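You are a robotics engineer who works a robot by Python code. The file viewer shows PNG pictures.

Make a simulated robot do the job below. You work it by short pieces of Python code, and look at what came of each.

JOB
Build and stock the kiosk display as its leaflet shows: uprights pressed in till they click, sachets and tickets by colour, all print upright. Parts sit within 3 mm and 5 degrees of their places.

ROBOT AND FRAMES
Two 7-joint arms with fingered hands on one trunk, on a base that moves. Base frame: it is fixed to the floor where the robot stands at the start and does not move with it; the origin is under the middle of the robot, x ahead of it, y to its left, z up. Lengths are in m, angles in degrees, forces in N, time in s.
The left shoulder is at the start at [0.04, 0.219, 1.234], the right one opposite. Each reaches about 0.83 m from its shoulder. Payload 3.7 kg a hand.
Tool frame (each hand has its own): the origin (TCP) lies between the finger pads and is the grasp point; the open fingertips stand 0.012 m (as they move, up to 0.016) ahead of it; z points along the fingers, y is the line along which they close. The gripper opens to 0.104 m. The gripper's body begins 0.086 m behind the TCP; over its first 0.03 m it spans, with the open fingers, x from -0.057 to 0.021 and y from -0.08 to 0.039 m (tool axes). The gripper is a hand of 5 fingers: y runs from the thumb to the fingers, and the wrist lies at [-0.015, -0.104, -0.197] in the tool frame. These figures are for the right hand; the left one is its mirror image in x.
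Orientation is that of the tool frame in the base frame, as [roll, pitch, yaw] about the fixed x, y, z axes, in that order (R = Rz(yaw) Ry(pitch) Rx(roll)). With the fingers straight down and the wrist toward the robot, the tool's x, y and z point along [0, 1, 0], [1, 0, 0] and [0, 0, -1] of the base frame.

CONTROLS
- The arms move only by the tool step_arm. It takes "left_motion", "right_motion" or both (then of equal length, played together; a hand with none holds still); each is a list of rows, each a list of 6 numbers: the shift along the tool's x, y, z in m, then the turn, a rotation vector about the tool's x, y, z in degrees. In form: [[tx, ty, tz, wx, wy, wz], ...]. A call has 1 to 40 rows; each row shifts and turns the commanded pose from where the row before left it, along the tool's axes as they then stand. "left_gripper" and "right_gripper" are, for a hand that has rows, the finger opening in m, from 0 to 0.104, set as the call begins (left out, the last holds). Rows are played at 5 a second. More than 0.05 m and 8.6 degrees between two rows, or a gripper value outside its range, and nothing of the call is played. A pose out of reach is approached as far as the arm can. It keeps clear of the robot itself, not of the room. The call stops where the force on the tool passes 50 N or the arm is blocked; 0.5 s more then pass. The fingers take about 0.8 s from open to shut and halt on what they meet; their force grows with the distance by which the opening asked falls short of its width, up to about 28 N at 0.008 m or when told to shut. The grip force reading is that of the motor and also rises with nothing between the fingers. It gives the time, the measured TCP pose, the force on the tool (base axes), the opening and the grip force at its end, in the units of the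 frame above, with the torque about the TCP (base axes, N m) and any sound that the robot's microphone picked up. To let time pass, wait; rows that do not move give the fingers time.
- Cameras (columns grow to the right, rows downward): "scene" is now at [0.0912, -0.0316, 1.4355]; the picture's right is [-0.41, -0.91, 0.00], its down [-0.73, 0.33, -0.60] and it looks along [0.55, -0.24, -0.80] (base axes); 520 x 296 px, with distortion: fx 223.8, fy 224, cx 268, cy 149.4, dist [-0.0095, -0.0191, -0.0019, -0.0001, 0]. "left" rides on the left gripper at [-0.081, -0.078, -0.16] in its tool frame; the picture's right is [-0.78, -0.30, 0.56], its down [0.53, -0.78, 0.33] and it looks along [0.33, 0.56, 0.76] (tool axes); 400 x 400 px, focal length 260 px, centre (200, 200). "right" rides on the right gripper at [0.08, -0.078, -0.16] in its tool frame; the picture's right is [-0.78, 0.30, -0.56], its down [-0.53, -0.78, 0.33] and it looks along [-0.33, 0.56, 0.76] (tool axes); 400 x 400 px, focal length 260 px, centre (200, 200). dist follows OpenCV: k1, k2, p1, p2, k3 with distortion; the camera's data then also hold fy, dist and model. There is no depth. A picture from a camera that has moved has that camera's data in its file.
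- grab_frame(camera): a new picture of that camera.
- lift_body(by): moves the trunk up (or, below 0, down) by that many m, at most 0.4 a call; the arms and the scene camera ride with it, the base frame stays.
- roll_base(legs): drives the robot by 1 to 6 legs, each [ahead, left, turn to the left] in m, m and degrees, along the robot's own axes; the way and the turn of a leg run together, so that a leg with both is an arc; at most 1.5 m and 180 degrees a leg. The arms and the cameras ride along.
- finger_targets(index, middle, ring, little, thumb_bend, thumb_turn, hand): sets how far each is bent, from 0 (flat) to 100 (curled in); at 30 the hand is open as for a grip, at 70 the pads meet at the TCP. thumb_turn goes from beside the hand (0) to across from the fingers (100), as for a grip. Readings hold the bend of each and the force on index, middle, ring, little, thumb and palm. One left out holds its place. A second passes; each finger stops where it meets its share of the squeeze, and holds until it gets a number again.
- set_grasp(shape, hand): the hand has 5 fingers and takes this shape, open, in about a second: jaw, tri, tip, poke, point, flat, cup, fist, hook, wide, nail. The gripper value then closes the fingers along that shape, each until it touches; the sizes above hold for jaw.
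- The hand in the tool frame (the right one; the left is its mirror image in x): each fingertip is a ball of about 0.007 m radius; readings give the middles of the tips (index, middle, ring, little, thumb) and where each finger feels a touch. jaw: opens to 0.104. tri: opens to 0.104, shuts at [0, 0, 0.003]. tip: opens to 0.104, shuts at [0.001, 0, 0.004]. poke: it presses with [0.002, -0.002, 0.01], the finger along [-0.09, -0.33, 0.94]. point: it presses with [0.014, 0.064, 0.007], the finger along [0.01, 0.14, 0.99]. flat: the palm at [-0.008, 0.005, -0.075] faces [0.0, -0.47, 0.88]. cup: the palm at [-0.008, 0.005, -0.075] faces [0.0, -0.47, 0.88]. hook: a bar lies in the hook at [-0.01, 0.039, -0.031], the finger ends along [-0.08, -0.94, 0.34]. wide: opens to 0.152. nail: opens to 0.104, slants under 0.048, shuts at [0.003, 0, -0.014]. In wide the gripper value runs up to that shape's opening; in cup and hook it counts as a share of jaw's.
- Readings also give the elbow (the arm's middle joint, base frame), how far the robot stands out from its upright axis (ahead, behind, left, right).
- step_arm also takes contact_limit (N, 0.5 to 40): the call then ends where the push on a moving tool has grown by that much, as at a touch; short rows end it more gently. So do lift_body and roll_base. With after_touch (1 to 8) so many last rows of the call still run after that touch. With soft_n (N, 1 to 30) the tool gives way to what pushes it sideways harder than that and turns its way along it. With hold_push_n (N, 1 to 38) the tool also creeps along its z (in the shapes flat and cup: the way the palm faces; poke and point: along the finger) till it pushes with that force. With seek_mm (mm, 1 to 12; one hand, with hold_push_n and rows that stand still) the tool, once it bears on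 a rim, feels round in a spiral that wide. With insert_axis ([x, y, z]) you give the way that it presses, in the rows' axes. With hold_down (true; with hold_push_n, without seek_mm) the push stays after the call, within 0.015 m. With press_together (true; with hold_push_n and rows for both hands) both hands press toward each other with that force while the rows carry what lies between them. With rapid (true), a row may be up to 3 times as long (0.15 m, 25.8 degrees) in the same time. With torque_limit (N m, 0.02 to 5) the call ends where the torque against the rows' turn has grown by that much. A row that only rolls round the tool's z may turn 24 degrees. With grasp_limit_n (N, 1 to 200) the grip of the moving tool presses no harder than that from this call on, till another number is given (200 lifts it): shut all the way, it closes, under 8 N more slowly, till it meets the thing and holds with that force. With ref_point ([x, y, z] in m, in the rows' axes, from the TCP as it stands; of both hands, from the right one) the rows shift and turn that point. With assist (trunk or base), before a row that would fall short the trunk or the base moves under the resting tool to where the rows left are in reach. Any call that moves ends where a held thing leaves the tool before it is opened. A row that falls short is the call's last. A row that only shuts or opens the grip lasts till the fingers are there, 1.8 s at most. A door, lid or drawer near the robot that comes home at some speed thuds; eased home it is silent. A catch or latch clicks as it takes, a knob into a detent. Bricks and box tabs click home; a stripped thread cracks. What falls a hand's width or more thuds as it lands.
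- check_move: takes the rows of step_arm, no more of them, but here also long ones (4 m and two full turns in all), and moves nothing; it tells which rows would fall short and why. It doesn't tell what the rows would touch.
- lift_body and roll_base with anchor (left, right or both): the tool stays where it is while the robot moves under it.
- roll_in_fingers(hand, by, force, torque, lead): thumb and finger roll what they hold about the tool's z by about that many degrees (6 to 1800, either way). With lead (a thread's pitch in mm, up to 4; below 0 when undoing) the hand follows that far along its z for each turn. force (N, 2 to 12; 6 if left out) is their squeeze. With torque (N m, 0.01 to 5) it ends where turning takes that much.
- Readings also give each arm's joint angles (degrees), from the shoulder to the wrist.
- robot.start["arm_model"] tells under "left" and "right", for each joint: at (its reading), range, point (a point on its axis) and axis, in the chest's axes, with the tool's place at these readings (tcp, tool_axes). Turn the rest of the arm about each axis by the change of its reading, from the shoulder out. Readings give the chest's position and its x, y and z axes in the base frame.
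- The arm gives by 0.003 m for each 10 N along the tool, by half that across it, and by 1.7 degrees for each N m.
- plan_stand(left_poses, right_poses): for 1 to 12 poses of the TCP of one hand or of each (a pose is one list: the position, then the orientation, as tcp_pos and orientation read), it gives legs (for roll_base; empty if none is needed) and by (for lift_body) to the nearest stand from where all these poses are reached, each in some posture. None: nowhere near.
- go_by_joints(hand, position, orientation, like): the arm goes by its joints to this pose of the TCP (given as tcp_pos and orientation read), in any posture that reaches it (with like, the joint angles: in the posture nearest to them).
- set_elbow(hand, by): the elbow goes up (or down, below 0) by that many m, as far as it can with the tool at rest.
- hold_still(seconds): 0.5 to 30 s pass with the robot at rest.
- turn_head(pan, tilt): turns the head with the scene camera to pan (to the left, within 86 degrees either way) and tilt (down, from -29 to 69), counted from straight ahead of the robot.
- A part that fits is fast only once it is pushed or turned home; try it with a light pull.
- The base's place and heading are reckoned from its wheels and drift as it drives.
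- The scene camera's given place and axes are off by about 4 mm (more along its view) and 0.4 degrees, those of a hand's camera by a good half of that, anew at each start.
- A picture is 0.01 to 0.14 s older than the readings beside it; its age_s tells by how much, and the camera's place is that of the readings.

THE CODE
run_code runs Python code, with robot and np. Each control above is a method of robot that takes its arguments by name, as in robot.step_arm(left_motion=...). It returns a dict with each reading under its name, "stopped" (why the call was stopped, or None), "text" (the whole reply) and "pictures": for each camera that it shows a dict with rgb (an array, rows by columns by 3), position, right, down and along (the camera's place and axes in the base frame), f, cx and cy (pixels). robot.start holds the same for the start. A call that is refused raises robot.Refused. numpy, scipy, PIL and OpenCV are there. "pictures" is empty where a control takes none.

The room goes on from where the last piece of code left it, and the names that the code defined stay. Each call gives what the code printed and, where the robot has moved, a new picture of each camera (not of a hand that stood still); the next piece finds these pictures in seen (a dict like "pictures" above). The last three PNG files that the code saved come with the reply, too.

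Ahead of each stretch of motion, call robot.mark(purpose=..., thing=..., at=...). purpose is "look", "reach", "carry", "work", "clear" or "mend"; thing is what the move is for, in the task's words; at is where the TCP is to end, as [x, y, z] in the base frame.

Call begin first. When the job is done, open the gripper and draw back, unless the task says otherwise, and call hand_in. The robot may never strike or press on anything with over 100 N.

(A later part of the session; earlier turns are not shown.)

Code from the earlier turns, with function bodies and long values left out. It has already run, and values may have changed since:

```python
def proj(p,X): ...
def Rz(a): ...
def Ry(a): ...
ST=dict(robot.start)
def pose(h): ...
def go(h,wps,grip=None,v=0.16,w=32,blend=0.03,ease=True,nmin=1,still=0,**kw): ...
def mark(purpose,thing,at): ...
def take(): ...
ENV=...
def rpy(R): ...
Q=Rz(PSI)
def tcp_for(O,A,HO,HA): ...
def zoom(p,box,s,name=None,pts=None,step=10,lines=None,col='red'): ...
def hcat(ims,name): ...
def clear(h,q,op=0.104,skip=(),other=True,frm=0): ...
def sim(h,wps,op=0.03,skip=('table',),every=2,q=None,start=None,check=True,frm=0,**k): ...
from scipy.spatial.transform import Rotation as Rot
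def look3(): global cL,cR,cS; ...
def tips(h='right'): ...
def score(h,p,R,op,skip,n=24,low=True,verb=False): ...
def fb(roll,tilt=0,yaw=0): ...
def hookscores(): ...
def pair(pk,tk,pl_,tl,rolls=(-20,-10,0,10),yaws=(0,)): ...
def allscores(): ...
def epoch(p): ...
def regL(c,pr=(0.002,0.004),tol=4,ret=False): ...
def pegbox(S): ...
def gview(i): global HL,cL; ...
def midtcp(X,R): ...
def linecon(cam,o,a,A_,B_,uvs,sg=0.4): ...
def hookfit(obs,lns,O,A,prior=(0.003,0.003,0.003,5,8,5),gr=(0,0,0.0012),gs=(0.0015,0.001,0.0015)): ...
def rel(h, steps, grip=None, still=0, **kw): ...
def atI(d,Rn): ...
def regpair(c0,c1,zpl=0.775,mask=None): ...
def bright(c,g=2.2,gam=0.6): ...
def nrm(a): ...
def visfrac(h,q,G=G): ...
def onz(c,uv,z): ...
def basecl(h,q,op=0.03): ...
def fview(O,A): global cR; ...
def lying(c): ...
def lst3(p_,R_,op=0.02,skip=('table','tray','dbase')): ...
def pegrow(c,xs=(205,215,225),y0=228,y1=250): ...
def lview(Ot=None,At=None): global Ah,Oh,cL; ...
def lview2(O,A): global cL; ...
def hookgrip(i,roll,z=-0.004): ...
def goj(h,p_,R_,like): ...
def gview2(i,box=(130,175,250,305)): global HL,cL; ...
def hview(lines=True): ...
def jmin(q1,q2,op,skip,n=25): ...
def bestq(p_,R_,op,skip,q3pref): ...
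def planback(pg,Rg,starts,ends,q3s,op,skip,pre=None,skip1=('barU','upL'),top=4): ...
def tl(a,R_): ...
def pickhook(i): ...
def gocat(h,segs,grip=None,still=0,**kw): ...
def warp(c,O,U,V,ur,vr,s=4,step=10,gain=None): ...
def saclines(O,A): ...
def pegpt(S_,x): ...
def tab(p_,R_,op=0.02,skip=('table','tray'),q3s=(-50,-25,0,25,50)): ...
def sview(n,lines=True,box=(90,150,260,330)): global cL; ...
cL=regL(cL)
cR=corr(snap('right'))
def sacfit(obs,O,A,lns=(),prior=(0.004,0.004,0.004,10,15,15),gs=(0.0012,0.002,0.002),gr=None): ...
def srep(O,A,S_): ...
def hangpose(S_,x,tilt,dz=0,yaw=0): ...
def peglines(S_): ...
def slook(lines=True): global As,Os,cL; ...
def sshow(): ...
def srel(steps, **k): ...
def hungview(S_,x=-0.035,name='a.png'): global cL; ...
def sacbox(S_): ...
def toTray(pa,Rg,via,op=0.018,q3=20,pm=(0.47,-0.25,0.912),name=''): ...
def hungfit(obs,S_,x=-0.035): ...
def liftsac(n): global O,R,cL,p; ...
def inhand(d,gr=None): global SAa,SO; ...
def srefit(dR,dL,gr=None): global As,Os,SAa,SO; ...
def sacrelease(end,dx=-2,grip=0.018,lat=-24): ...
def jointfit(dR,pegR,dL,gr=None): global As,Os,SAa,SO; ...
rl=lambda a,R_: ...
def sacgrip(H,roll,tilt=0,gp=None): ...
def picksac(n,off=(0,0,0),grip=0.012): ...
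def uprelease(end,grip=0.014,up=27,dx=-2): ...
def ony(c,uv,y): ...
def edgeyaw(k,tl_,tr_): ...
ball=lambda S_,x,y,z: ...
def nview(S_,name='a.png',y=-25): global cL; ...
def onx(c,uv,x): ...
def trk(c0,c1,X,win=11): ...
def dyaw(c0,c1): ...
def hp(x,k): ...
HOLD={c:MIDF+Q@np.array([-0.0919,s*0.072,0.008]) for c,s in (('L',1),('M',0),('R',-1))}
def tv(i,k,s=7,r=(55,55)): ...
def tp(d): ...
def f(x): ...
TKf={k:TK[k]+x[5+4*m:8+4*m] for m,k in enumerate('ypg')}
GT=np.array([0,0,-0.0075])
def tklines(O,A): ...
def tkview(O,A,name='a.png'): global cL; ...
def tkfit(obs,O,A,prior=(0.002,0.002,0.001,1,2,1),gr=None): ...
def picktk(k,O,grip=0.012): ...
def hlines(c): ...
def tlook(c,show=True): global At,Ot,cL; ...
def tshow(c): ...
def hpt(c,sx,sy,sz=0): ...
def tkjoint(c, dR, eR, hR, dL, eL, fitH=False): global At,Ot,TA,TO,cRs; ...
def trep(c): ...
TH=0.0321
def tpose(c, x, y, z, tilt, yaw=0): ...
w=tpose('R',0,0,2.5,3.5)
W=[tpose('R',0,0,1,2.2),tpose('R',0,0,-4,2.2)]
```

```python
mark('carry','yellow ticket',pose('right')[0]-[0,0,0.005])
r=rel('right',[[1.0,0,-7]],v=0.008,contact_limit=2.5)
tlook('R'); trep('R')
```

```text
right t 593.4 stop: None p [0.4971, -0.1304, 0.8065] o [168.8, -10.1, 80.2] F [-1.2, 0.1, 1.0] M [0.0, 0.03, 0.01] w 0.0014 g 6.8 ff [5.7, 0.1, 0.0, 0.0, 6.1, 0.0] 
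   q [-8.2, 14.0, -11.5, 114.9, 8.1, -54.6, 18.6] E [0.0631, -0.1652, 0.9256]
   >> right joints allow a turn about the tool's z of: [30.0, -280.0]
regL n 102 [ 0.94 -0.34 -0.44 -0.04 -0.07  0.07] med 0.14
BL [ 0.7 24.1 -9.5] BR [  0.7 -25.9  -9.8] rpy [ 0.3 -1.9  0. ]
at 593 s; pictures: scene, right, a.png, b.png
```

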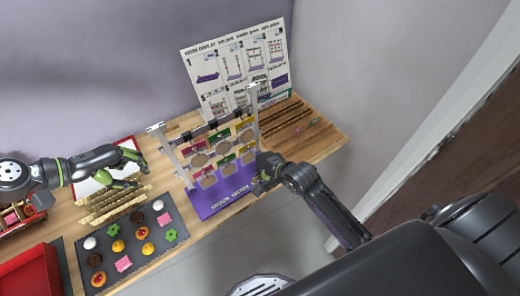

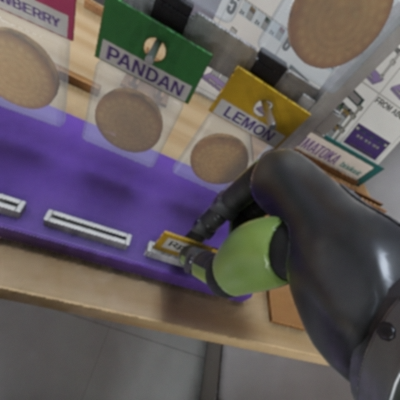

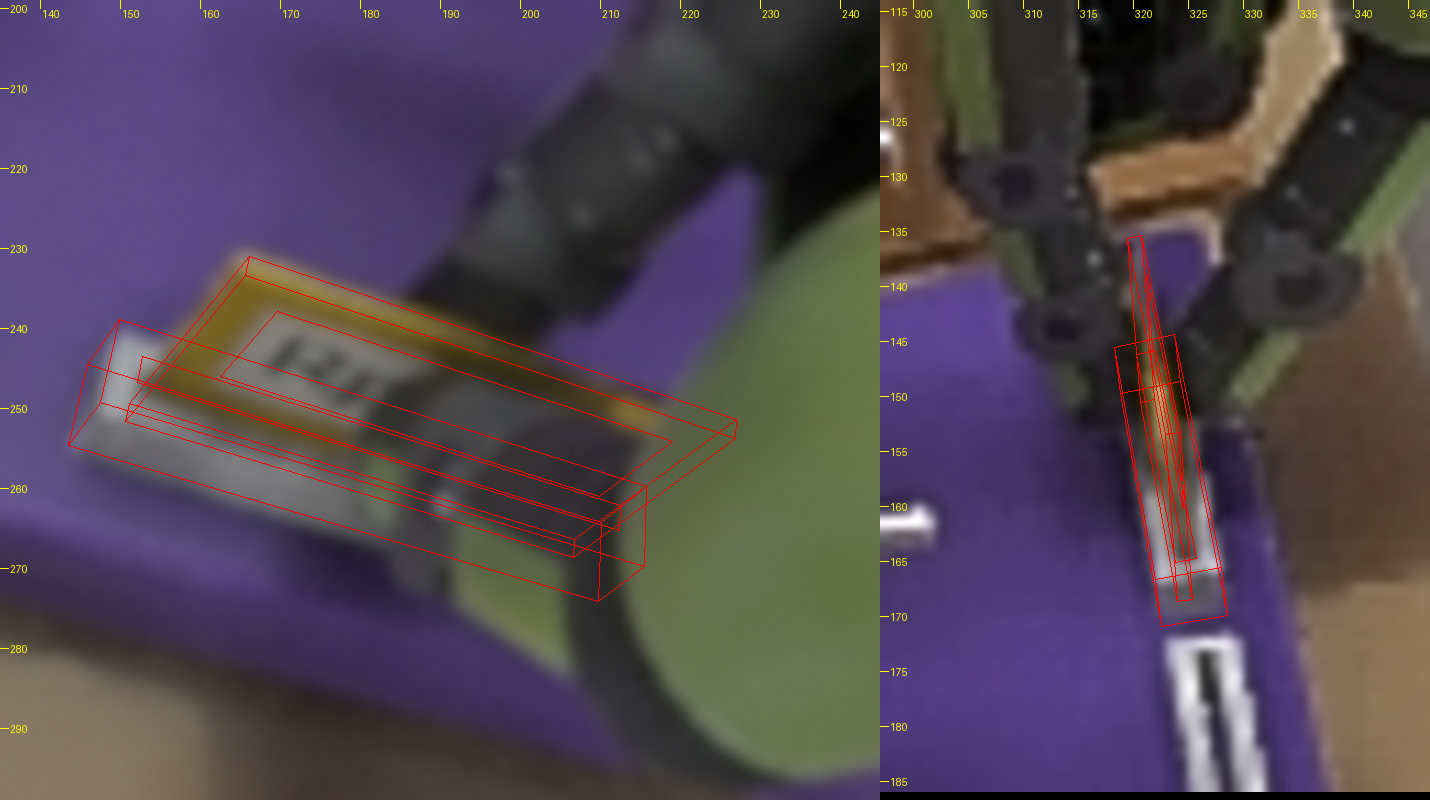

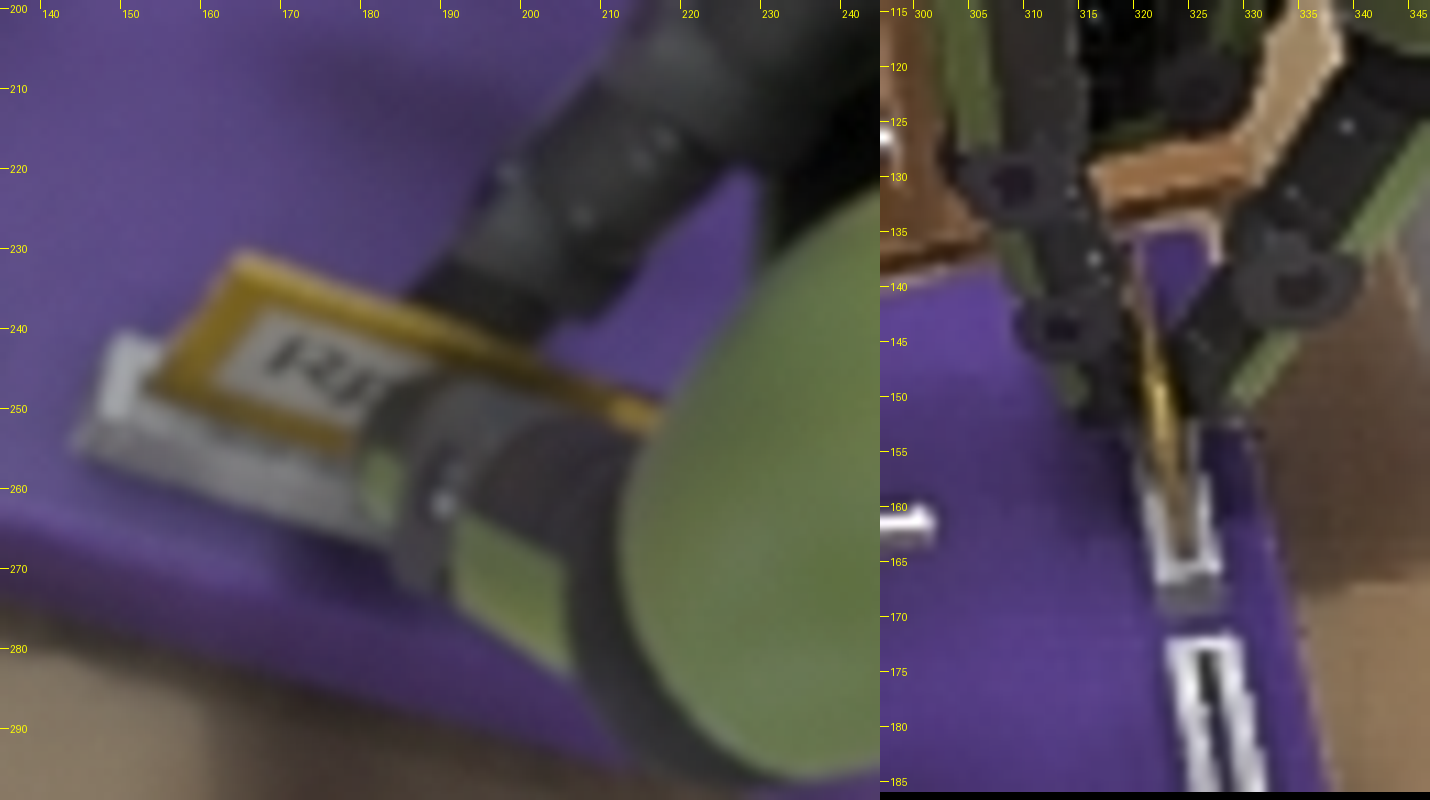

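```python
def tkrelease(name,end,grip=0.014):
    p,R=pose('right'); m=lambda *v: p+Q@np.array(v)/1e3
    mark('clear',name,end[0])
    return gocat('right',[([(m(-1,0,1.5),R)],dict(v=0.005)),([(m(-2.5,0,20),R),(m(-14,-4,29),R),end],dict(v=0.08,blend=0.004))],grip=grip)
def tkbox(c): return (HOLD[c]+[-0.003,-0.026,0],HOLD[c]+[0.003,0.026,0.023])
ENV['tkR']=tkbox('R')
Rg=fb(3,12,-4); pa=midtcp(TKf['p']+GT+[0,0,0.04],Rg); q2=bestq(pa,Rg,0.014,(),27); print(q2.round(),clear('right',q2,0.014,('tray',)))
p,R=pose('right'); end=(np.array([0.478,-0.17,0.845]),R)
q1,_=sim('right',[(p+[0,0,0.02],R),end],op=0.014,every=3)
print(jmin(q1,q2,0.014,('table',)))
```

```text
[ 23.  10.  27.  79.  30. -65. -38.] (0.05, 'post:27')
5 rows: every row is in reach
   [ 0.497 -0.13   0.806] [ -8  14 -11 114   9 -54  19] e0.000 E [ 0.06 -0.16  0.93] (0.003, 'tkR:0')
   [ 0.487 -0.152  0.837] [ -8  18  -8 120  13 -59  18] e0.000 E [ 0.06 -0.18  0.93] (0.017, 'tkR:0')
   [ 0.478 -0.17   0.845] [ -9  21  -6 122  17 -59  18] e0.000 E [ 0.05 -0.2   0.94] (0.029, 'tkR:0')
((0.02, 'tray:12', np.float64(1.0)), 0.127)
at 593 s; pictures: scene
```

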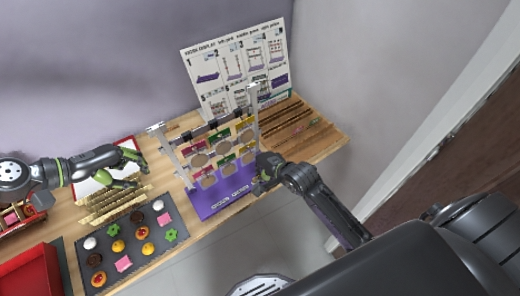

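```python
r=tkrelease('yellow ticket',end)
look3(); cL=regL(cL); Oy=HOLD['R']+[0,0,TH-0.0095]; u=proj(cR,Oy).round().astype(int); v=proj(cL,Oy).round().astype(int); L=tklines(Oy,Q)
hcat([zoom(bright(cR,1.4,0.85),(u[0]-55,u[1]-40,u[0]+55,u[1]+60),8,step=10,lines=L),zoom(cL,(v[0]-25,v[1]-30,v[0]+25,v[1]+42),11,step=5,lines=L)],'b.png')
c=jmin(np.array(ST['right_joint angles']),q2,0.014,('table',)); print(c)
if c[0][0]>0.015 and not r['stopped']:
    mark('reach','pink ticket',pa); r=goj('right',pa,Rg,q2); tkview(TKf['p'],Q)
```

```text
right t 596.7 stop: None p [0.4787, -0.1683, 0.8447] o [168.3, -9.8, 80.2] F [-0.6, 0.2, -0.6] M [-0.01, -0.04, -0.02] w 0.015 g 0.2 ff [0.0, 0.0, 0.1, 0.0, 0.1, 0.0] 
   q [-10.1, 20.7, -5.8, 122.2, 16.2, -58.9, 18.0] E [0.0433, -0.2018, 0.9371]
   >> right joints allow a turn about the tool's z of: [50.0, -230.0]
regL n 102 [ 0.97 -0.23 -0.44 -0.04 -0.05  0.04] med 0.13
((0.02, 'tray:12', np.float64(0.96)), 0.126)
right t 598.6 stop: None p [0.5796, -0.3745, 0.8337] o [167.9, -3.0, 83.7] F [0.6, 0.2, -0.2] M [0.02, 0.02, 0.0] w 0.015 g 0.0 ff [0.0, 0.0, 0.1, 0.1, 0.0, 0.1] 
   q [21.4, 11.2, 25.0, 80.1, 30.7, -64.4, -35.8] E [0.2125, -0.1943, 0.9525]
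at 599 s; pictures: scene, right, b.png, a.png
```

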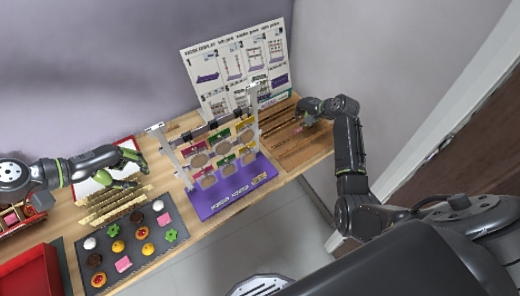

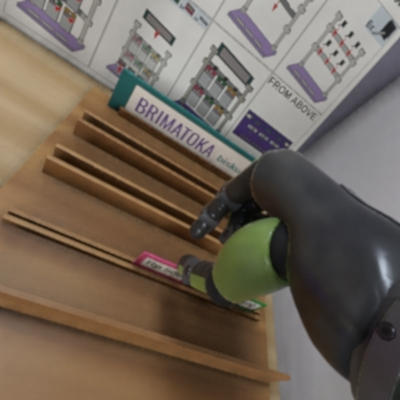

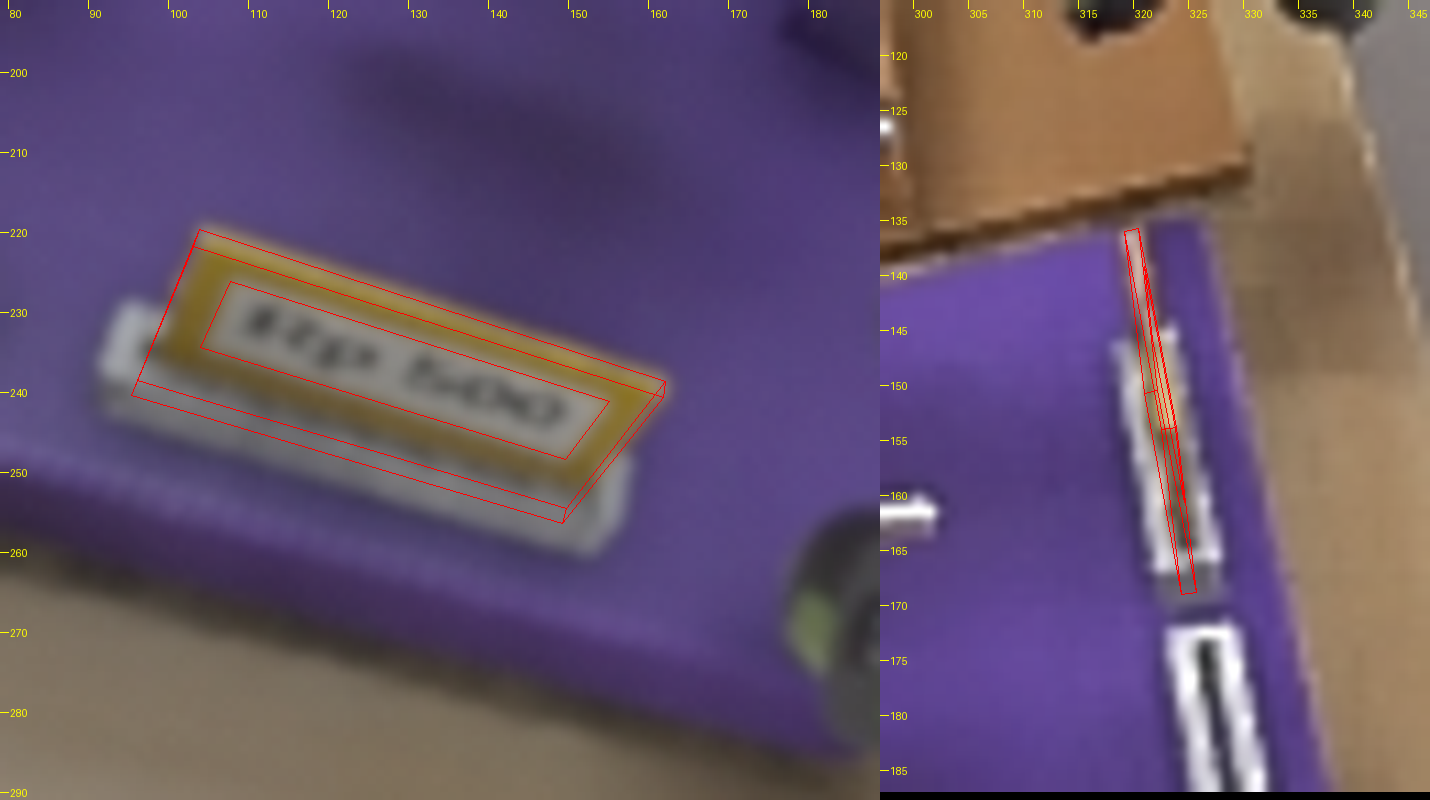

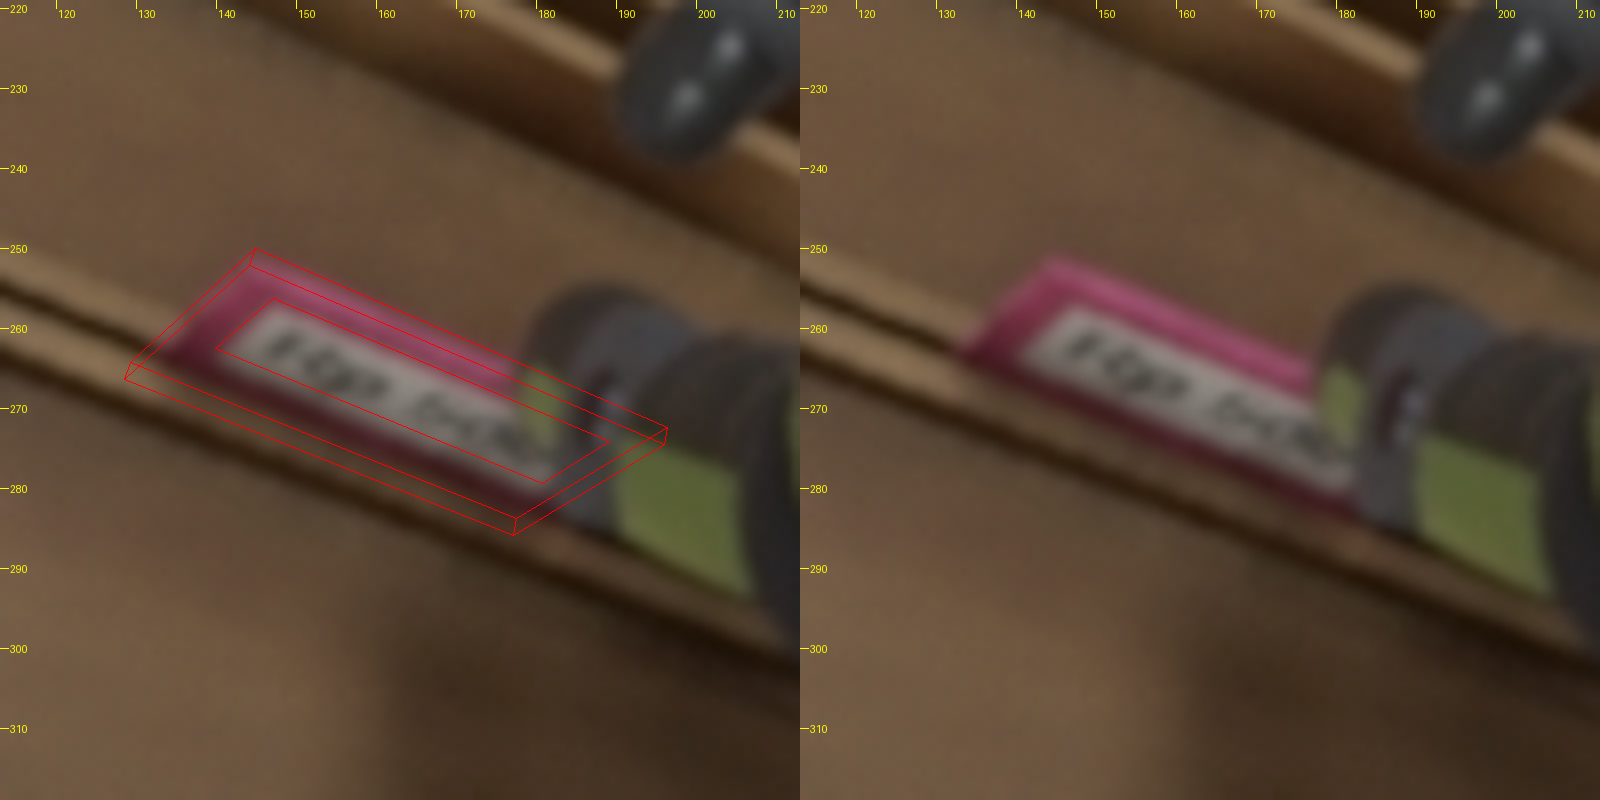

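```python
O,A=tkfit([(cR,{'TL':(144.7,251.7),'lTL':(146.7,257),'lBL':(140,263.3)})],TKf['p'],Q)
mark('reach','pink ticket',midtcp(O+GT,Rg))
picktk('p',O); tkview(O,Q)
```

```text
fit mm [-0.5 -0.1 -0.1] deg [-0.04  0.17 -0.01] sd [0.7 0.4 1. ] [0.88 1.41 0.98] rms 0.30 n 12
[-0.5  0.1  0.8 -0.1 -0.2 -0.1] rpy [-0.   0.2 -0. ]
[ 0.3922  0.7842 32.7226] [ -0.3922  -0.7842 -40.2226]
right t 600.1 stop: None p [0.5791, -0.3741, 0.7933] o [168.0, -3.0, 83.7] F [0.2, 0.6, 0.2] M [-0.03, -0.01, 0.0] w 0.0114 g 0.0 ff [0.1, 0.1, 0.1, 0.0, 0.0, 0.1] 
   q [19.4, 13.1, 21.9, 73.7, 34.7, -56.6, -37.6] E [0.2019, -0.2048, 0.9505]
   >> right joints allow a turn about the tool's z of: [140.0, -60.0]
[-0.3595  0.3881 -7.8594] [0.1, 0.1, 0.1, 0.0, 0.0, 0.1]
right t 601.9 stop: None p [0.5796, -0.3741, 0.7934] o [168.0, -3.0, 83.7] F [-1.0, -0.2, 0.1] M [-0.02, 0.01, -0.01] w 0.0001 g 7.8 ff [6.2, 0.0, 0.1, 0.0, 7.3, 0.0] 
   q [19.5, 13.1, 21.8, 73.5, 34.7, -56.6, -37.6] E [0.1992, -0.2021, 0.9541]
   >> right joints allow a turn about the tool's z of: [140.0, -60.0]
[[0.0007, 0.0024, 0.0032], None, None, None, [-0.0001, 0.0, 0.004]]
[[ 6.6  0.6 -6.4]
 [-5.4  0.7 -8.6]]
at 602 s; pictures: scene, right, a.png
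```

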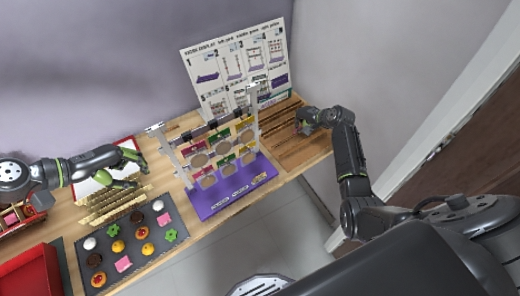

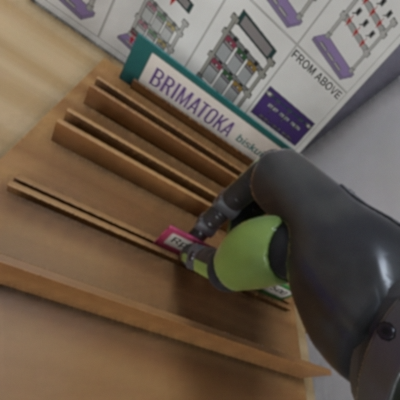

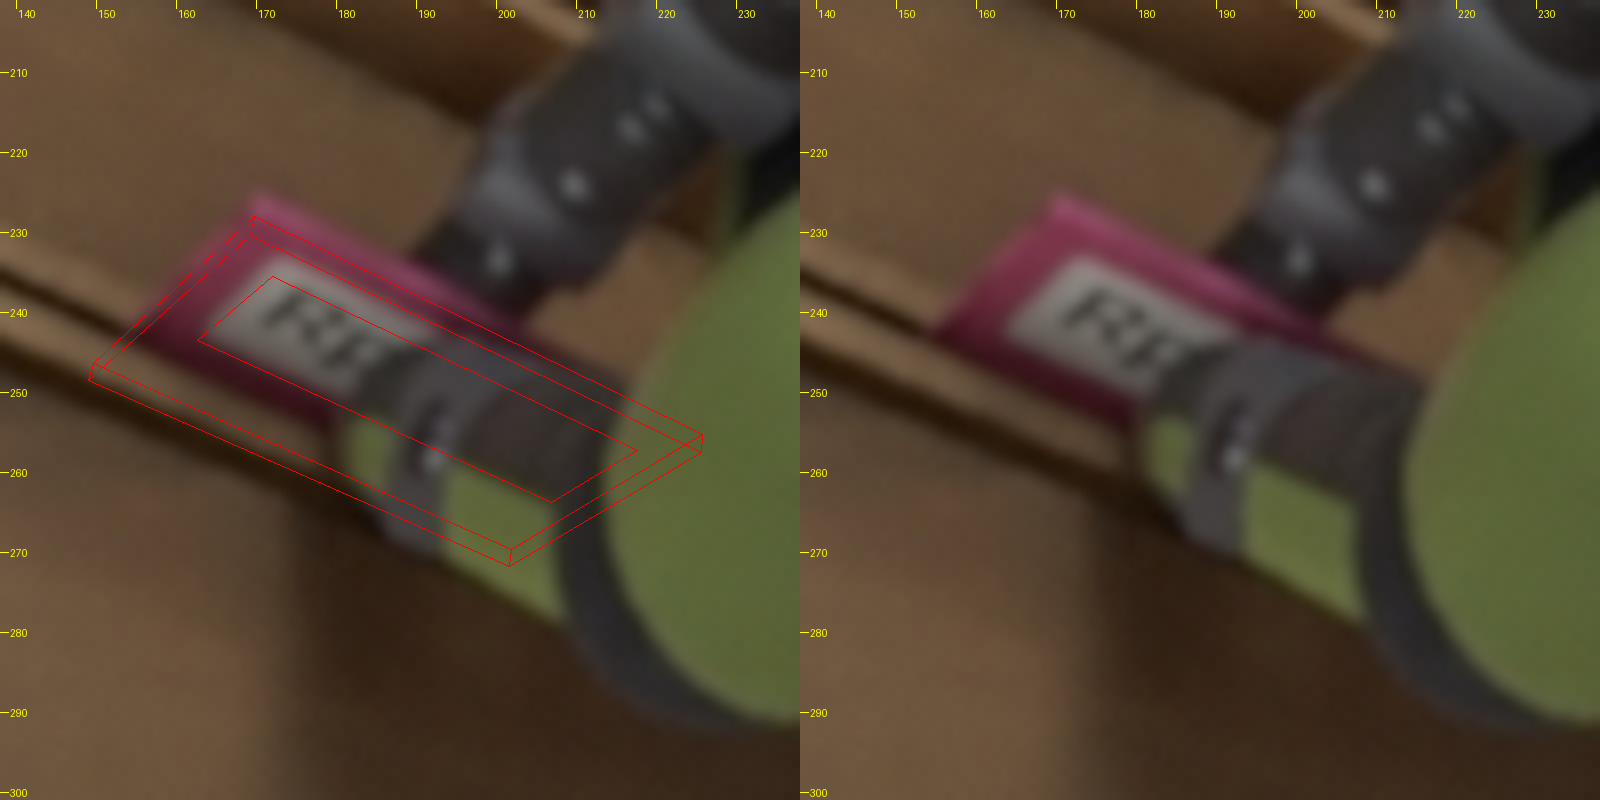

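```python
O,A=tkfit([(cR,{'TL':(170,225.3),'lTL':(173,232.3),'lBL':(163.3,242)})],O,Q,prior=(0.002,0.002,0.001,1,4,1))
p,R=pose('right'); TO=R.T@(O-p); TA=R.T@A
Re=fb(3,12,-4); pe=HOLD['L']+Q@np.array([-0.008,0,0.044])-Re@TO
W=[(p+[0,0,0.032],R),(np.array([0.52,-0.28,0.842]),Re),(np.array([0.478,-0.18,0.842]),Re),(np.array([0.482,-0.03,0.838]),Re),(pe,Re)]
sim('right',W,op=0.002,skip=('table','tray'),every=2,v=0.16,blend=0.015)
```

```text
fit mm [2.8 0.2 0.4] deg [-0.18  5.08 -0.17] sd [1.  0.5 1.1] [0.87 2.2  1.01] rms 0.64 n 12
[ 0.6  0.6 -0.4 -0.  -0.2 -0.4] rpy [-0.2  5.1 -0.2]
17 rows: every row is in reach
   [ 0.58  -0.374  0.793] [ 20  13  22  73  34 -56 -38] e0.000 E [ 0.2  -0.2   0.95] (0.042, 'post:27')
   [ 0.579 -0.373  0.817] [ 20  13  22  77  33 -60 -35] e0.000 E [ 0.2  -0.2   0.95] (0.041, 'post:27')
   [ 0.551 -0.33   0.833] [ 13   9  21  92  29 -65 -29] e0.000 E [ 0.17 -0.17  0.94] (0.058, 'post:28')
   [ 0.519 -0.277  0.842] [  5   4  20 106  25 -68 -25] e0.000 E [ 0.14 -0.14  0.92] (0.074, 'post:21')
   [ 0.495 -0.219  0.842] [ -3  -3  16 116  19 -68 -22] e0.000 E [ 0.11 -0.09  0.92] (0.052, 'dbase:12')
   [ 0.479 -0.16   0.841] [ -9 -10  10 122  11 -66 -21] e0.000 E [ 0.08 -0.04  0.92] (0.022, 'tkR:0')
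   [ 0.48  -0.098  0.84 ] [-13 -18   2 123   0 -62 -19] e0.000 E [0.07 0.01 0.94] (0.02, 'tkR:0')
   [ 0.482 -0.035  0.838] [-18 -22  -9 122 -12 -57 -12] e0.000 E [0.06 0.04 0.95] (0.019, 'pegM0:2')
   [0.491 0.011 0.829] [-18 -22 -17 117 -21 -54  -2] e0.000 E [0.06 0.04 0.95] (0.008, 'pegL0:2')
   [0.492 0.016 0.828] [-18 -22 -18 116 -22 -54  -1] e0.000 E [0.06 0.04 0.95] (0.006, 'pegL0:2')
at 602 s; pictures: scene
```

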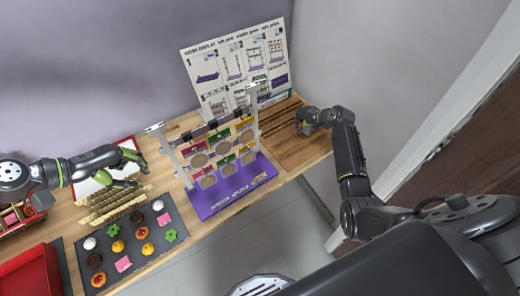

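```python
mark('carry','pink ticket',pe)
r=gocat('right',[([W[0]],dict(v=0.06)),(W[1:],dict(v=0.16,blend=0.015))])
tlook('L'); trep('L')
```

```text
right t 606.7 stop: None p [0.492, 0.0139, 0.8291] o [167.9, -3.0, 83.7] F [0.1, -0.5, -0.7] M [0.01, 0.0, 0.0] w 0.0001 g 7.4 ff [6.3, 0.0, 0.0, 0.0, 6.3, 0.1] 
   q [1.6, 11.8, -44.5, 116.6, -20.4, -69.9, 43.1] E [0.1135, -0.1541, 0.9229]
   >> right joints allow a turn about the tool's z of: [40.0, -290.0]
regL n 102 [ 1.13 -0.35 -0.33 -0.   -0.05  0.04] med 0.13
BL [-11.1  22.4  12.8] BR [-11.2 -27.6  13. ] rpy [-0.2  5.  -0.2]
at 607 s; pictures: scene, right, a.png, b.png
```

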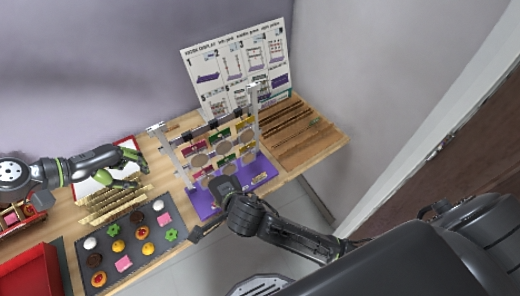

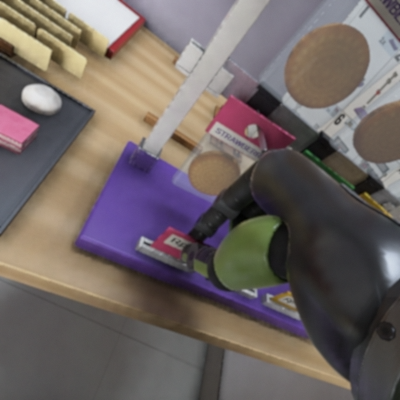

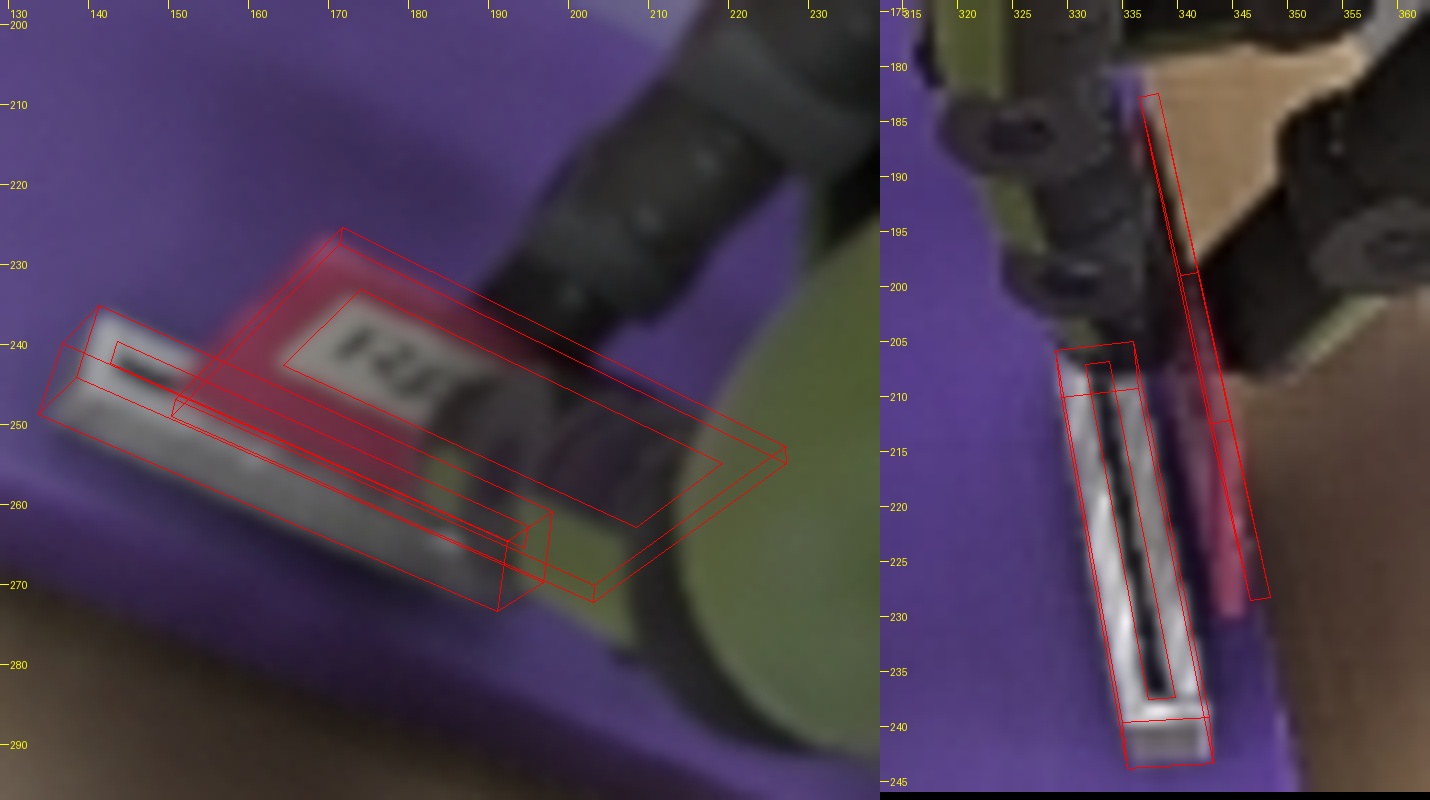

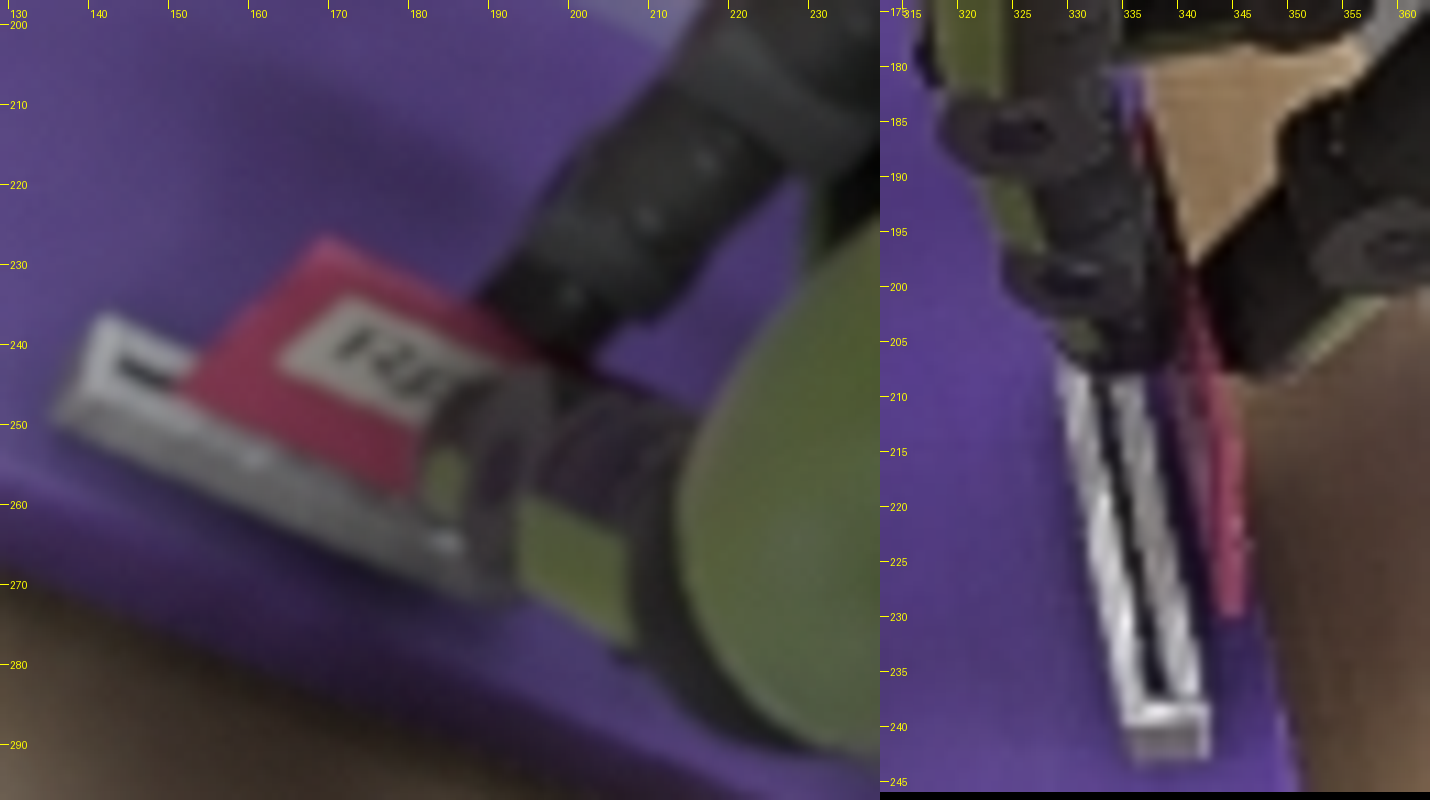

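```python
GRT=np.array([-0.001,0,-0.0078])
tkjoint('L',{'TL':(169.7,227),'lTL':(172.7,233.7),'lBL':(163,242.3),'fBL':(149.7,246.5)},[('TL','TR',(190,237)),('fBL','fBR',(180,259.3))],{('L',1,1):(141.7,235.7),('L',-1,1):(138.7,244.7),('L',-1,1,1):(134.5,249.5)},{'TL':(344.7,213.3),'TR':(336.3,184),'BL':(345,230)},[])
tilt=max(0,-Rot.from_matrix(Q.T@At).as_euler('xyz',degrees=True)[1]); print(tilt)
w=tpose('L',-0.7,0,2.5,min(tilt,4)); mark('carry','pink ticket',w[0]); print(rpy(w[1]))
r=go('right',[w],v=0.03,w=10,contact_limit=2.5)
tlook('L'); trep('L'); zoom(cL,(270,100,390,250),6,'c.png',step=10)
```

```text
[ 0.5  1.2 -0.4  0.1  0.4 -1.3 -0.2  0.3 -0.3  0.5  0.7  0.   0.5 -0.1  0.4  0.1 -0.1  0.2 -0.   0.3 -0.7 -0.2 -0.9 -0.2  0.2] cam shift [ 0.8  0.3 -0.4] dH 0.0
BL [-8.3 23.7 11.9] BR [ -6.9 -26.3  11.9] rpy [ 0.  -0.8  1.6]
0.7620395056135537
[167.8961614547205, -2.9616409747029437, 82.09302255732806]
right t 608.0 stop: None p [0.499, 0.0174, 0.8188] o [168.1, -2.7, 82.6] F [0.7, 0.3, -0.2] M [0.02, -0.01, 0.0] w 0.0001 g 7.7 ff [6.3, 0.1, 0.0, 0.0, 6.3, 0.0] 
   q [4.2, 12.7, -47.3, 113.8, -21.1, -70.3, 47.7] E [0.1248, -0.1627, 0.9245]
   >> right joints allow a turn about the tool's z of: [40.0, -290.0]
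regL n 103 [ 0.49 -1.56 -0.18  0.02 -0.05  0.  ] med 0.11
BL [-1.1 27.3  1.5] BR [ -0.6 -22.7   1.7] rpy [-0.2 -0.5  0.5]
at 608 s; pictures: scene, right, a.png, b.png, c.png
```

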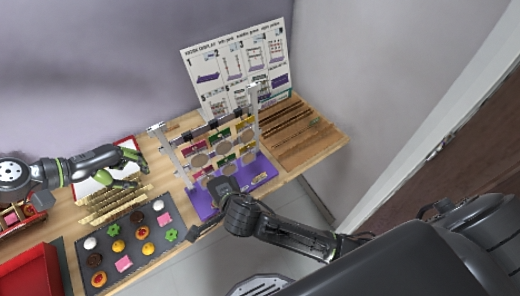

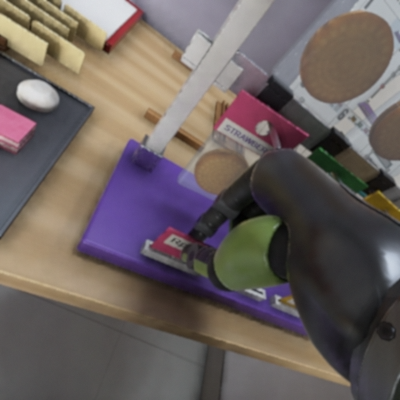

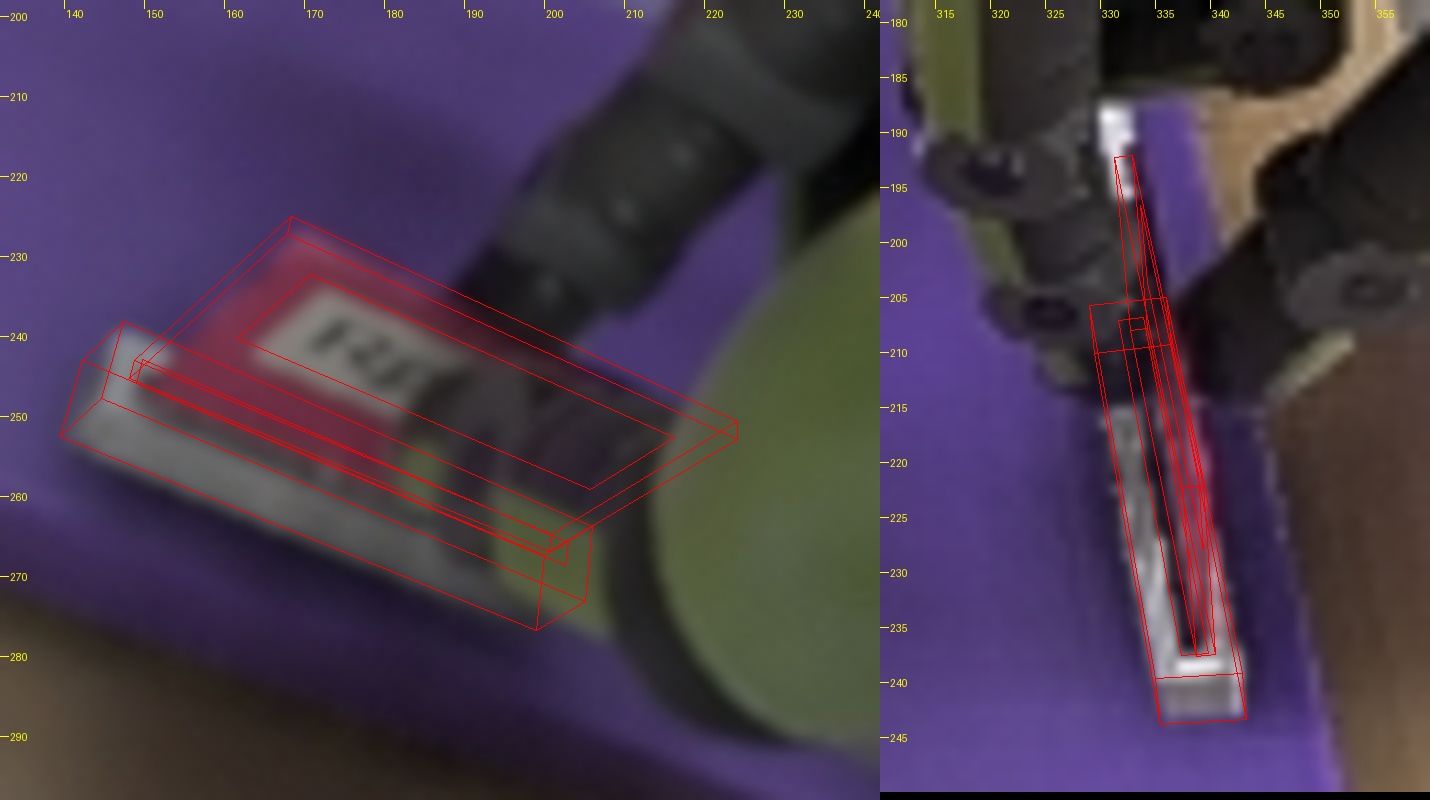

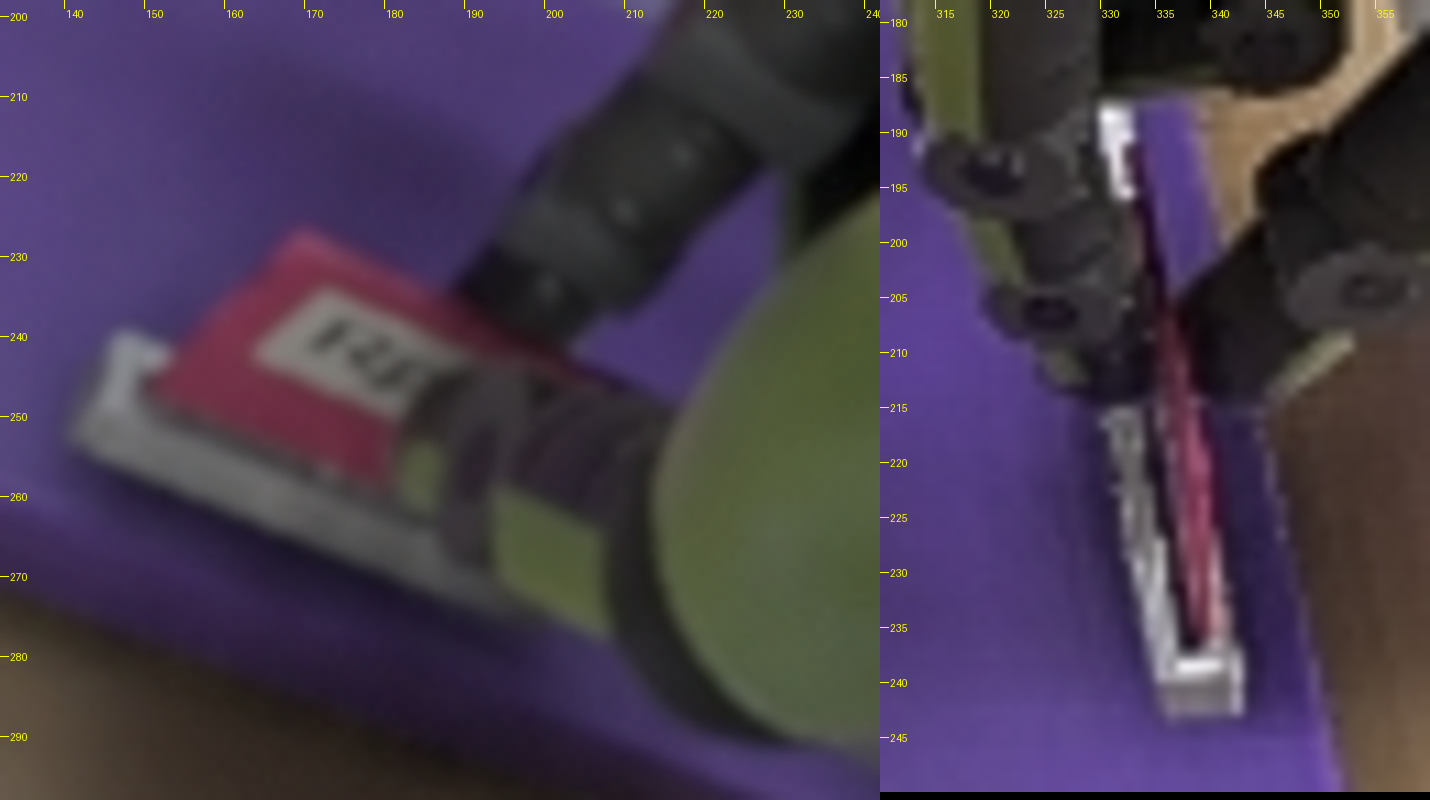

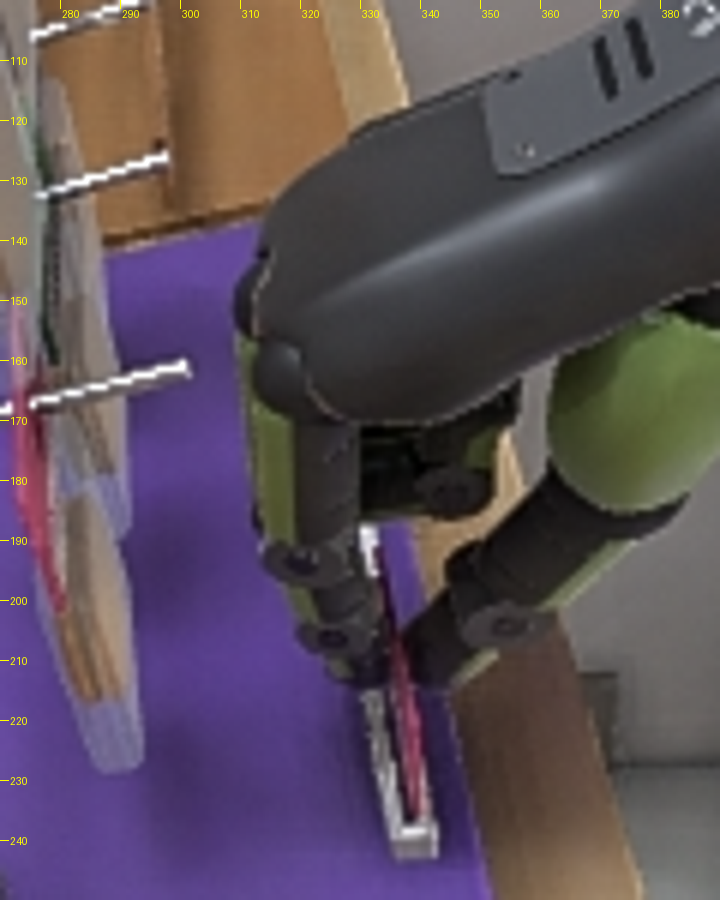

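```python
tkjoint('L',{'TL':(169.7,227.3),'lTL':(172.7,233.7),'lBL':(163,242.3),'fBL':(149.5,246.7)},[('TL','TR',(190,237)),('fBL','fBR',(180,259.3))],{('L',1,1):(147.3,239),('L',-1,1):(144.3,248.3),('L',-1,1,1):(140,253)},{'TL':(338.8,220.5),'TR':(333,191.5),'BL':(339.3,236.5)},[])
```

```text
[ 0.4  0.6 -0.5  0.1  0.4 -1.4  0.2 -0.4 -0.1  1.2 -0.2 -0.6  1.   0.2 -0.1 -0.3 -0.1 -0.3  0.3  0.3 -0.8  0.1 -0.3  0.2  0. ] cam shift [ 0.6  0.  -0.1] dH 0.0
BL [-1.4 26.3  2.2] BR [ -1.6 -23.7   2.3] rpy [-0.1 -0.7 -0.1]
at 608 s; pictures: none, as the robot has not moved
```

```python
W=[tpose('L',0,0,1.3,0.7),tpose('L',0,0,-4,0.7)]; mark('carry','pink ticket',W[-1][0])
r=go('right',W,v=0.009,w=10,blend=0.001,contact_limit=3)
tlook('L'); trep('L')
```

```text
right t 609.9 stop: stopped in row 7 (right hand): the force on the tool changed by as much as was asked; the commanded pose now lies on the row's line, as far along as the tool got p [0.5006, 0.0158, 0.8154] o [168.1, -2.9, 82.4] F [-0.3, -0.4, 0.7] M [0.02, 0.01, -0.03] w 0.0001 g 7.1 ff [7.0, 0.0, 0.0, 0.0, 6.9, 0.0] 
   q [4.2, 12.8, -47.0, 113.2, -20.8, -69.5, 47.8] E [0.122, -0.1612, 0.9261]
   >> right joints allow a turn about the tool's z of: [40.0, -290.0]
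   >> stopped in row 7 (right hand): the force on the tool changed by as much as was asked; the commanded pose now lies on the row's line, as far along as the tool got
regL n 102 [ 0.58 -1.47 -0.33  0.02 -0.07  0.  ] med 0.16
BL [ 0.3 24.8 -1.1] BR [  0.  -25.2  -1.2] rpy [ 0.1 -0.8 -0.3]
at 610 s; pictures: scene, right, a.png, b.png
```

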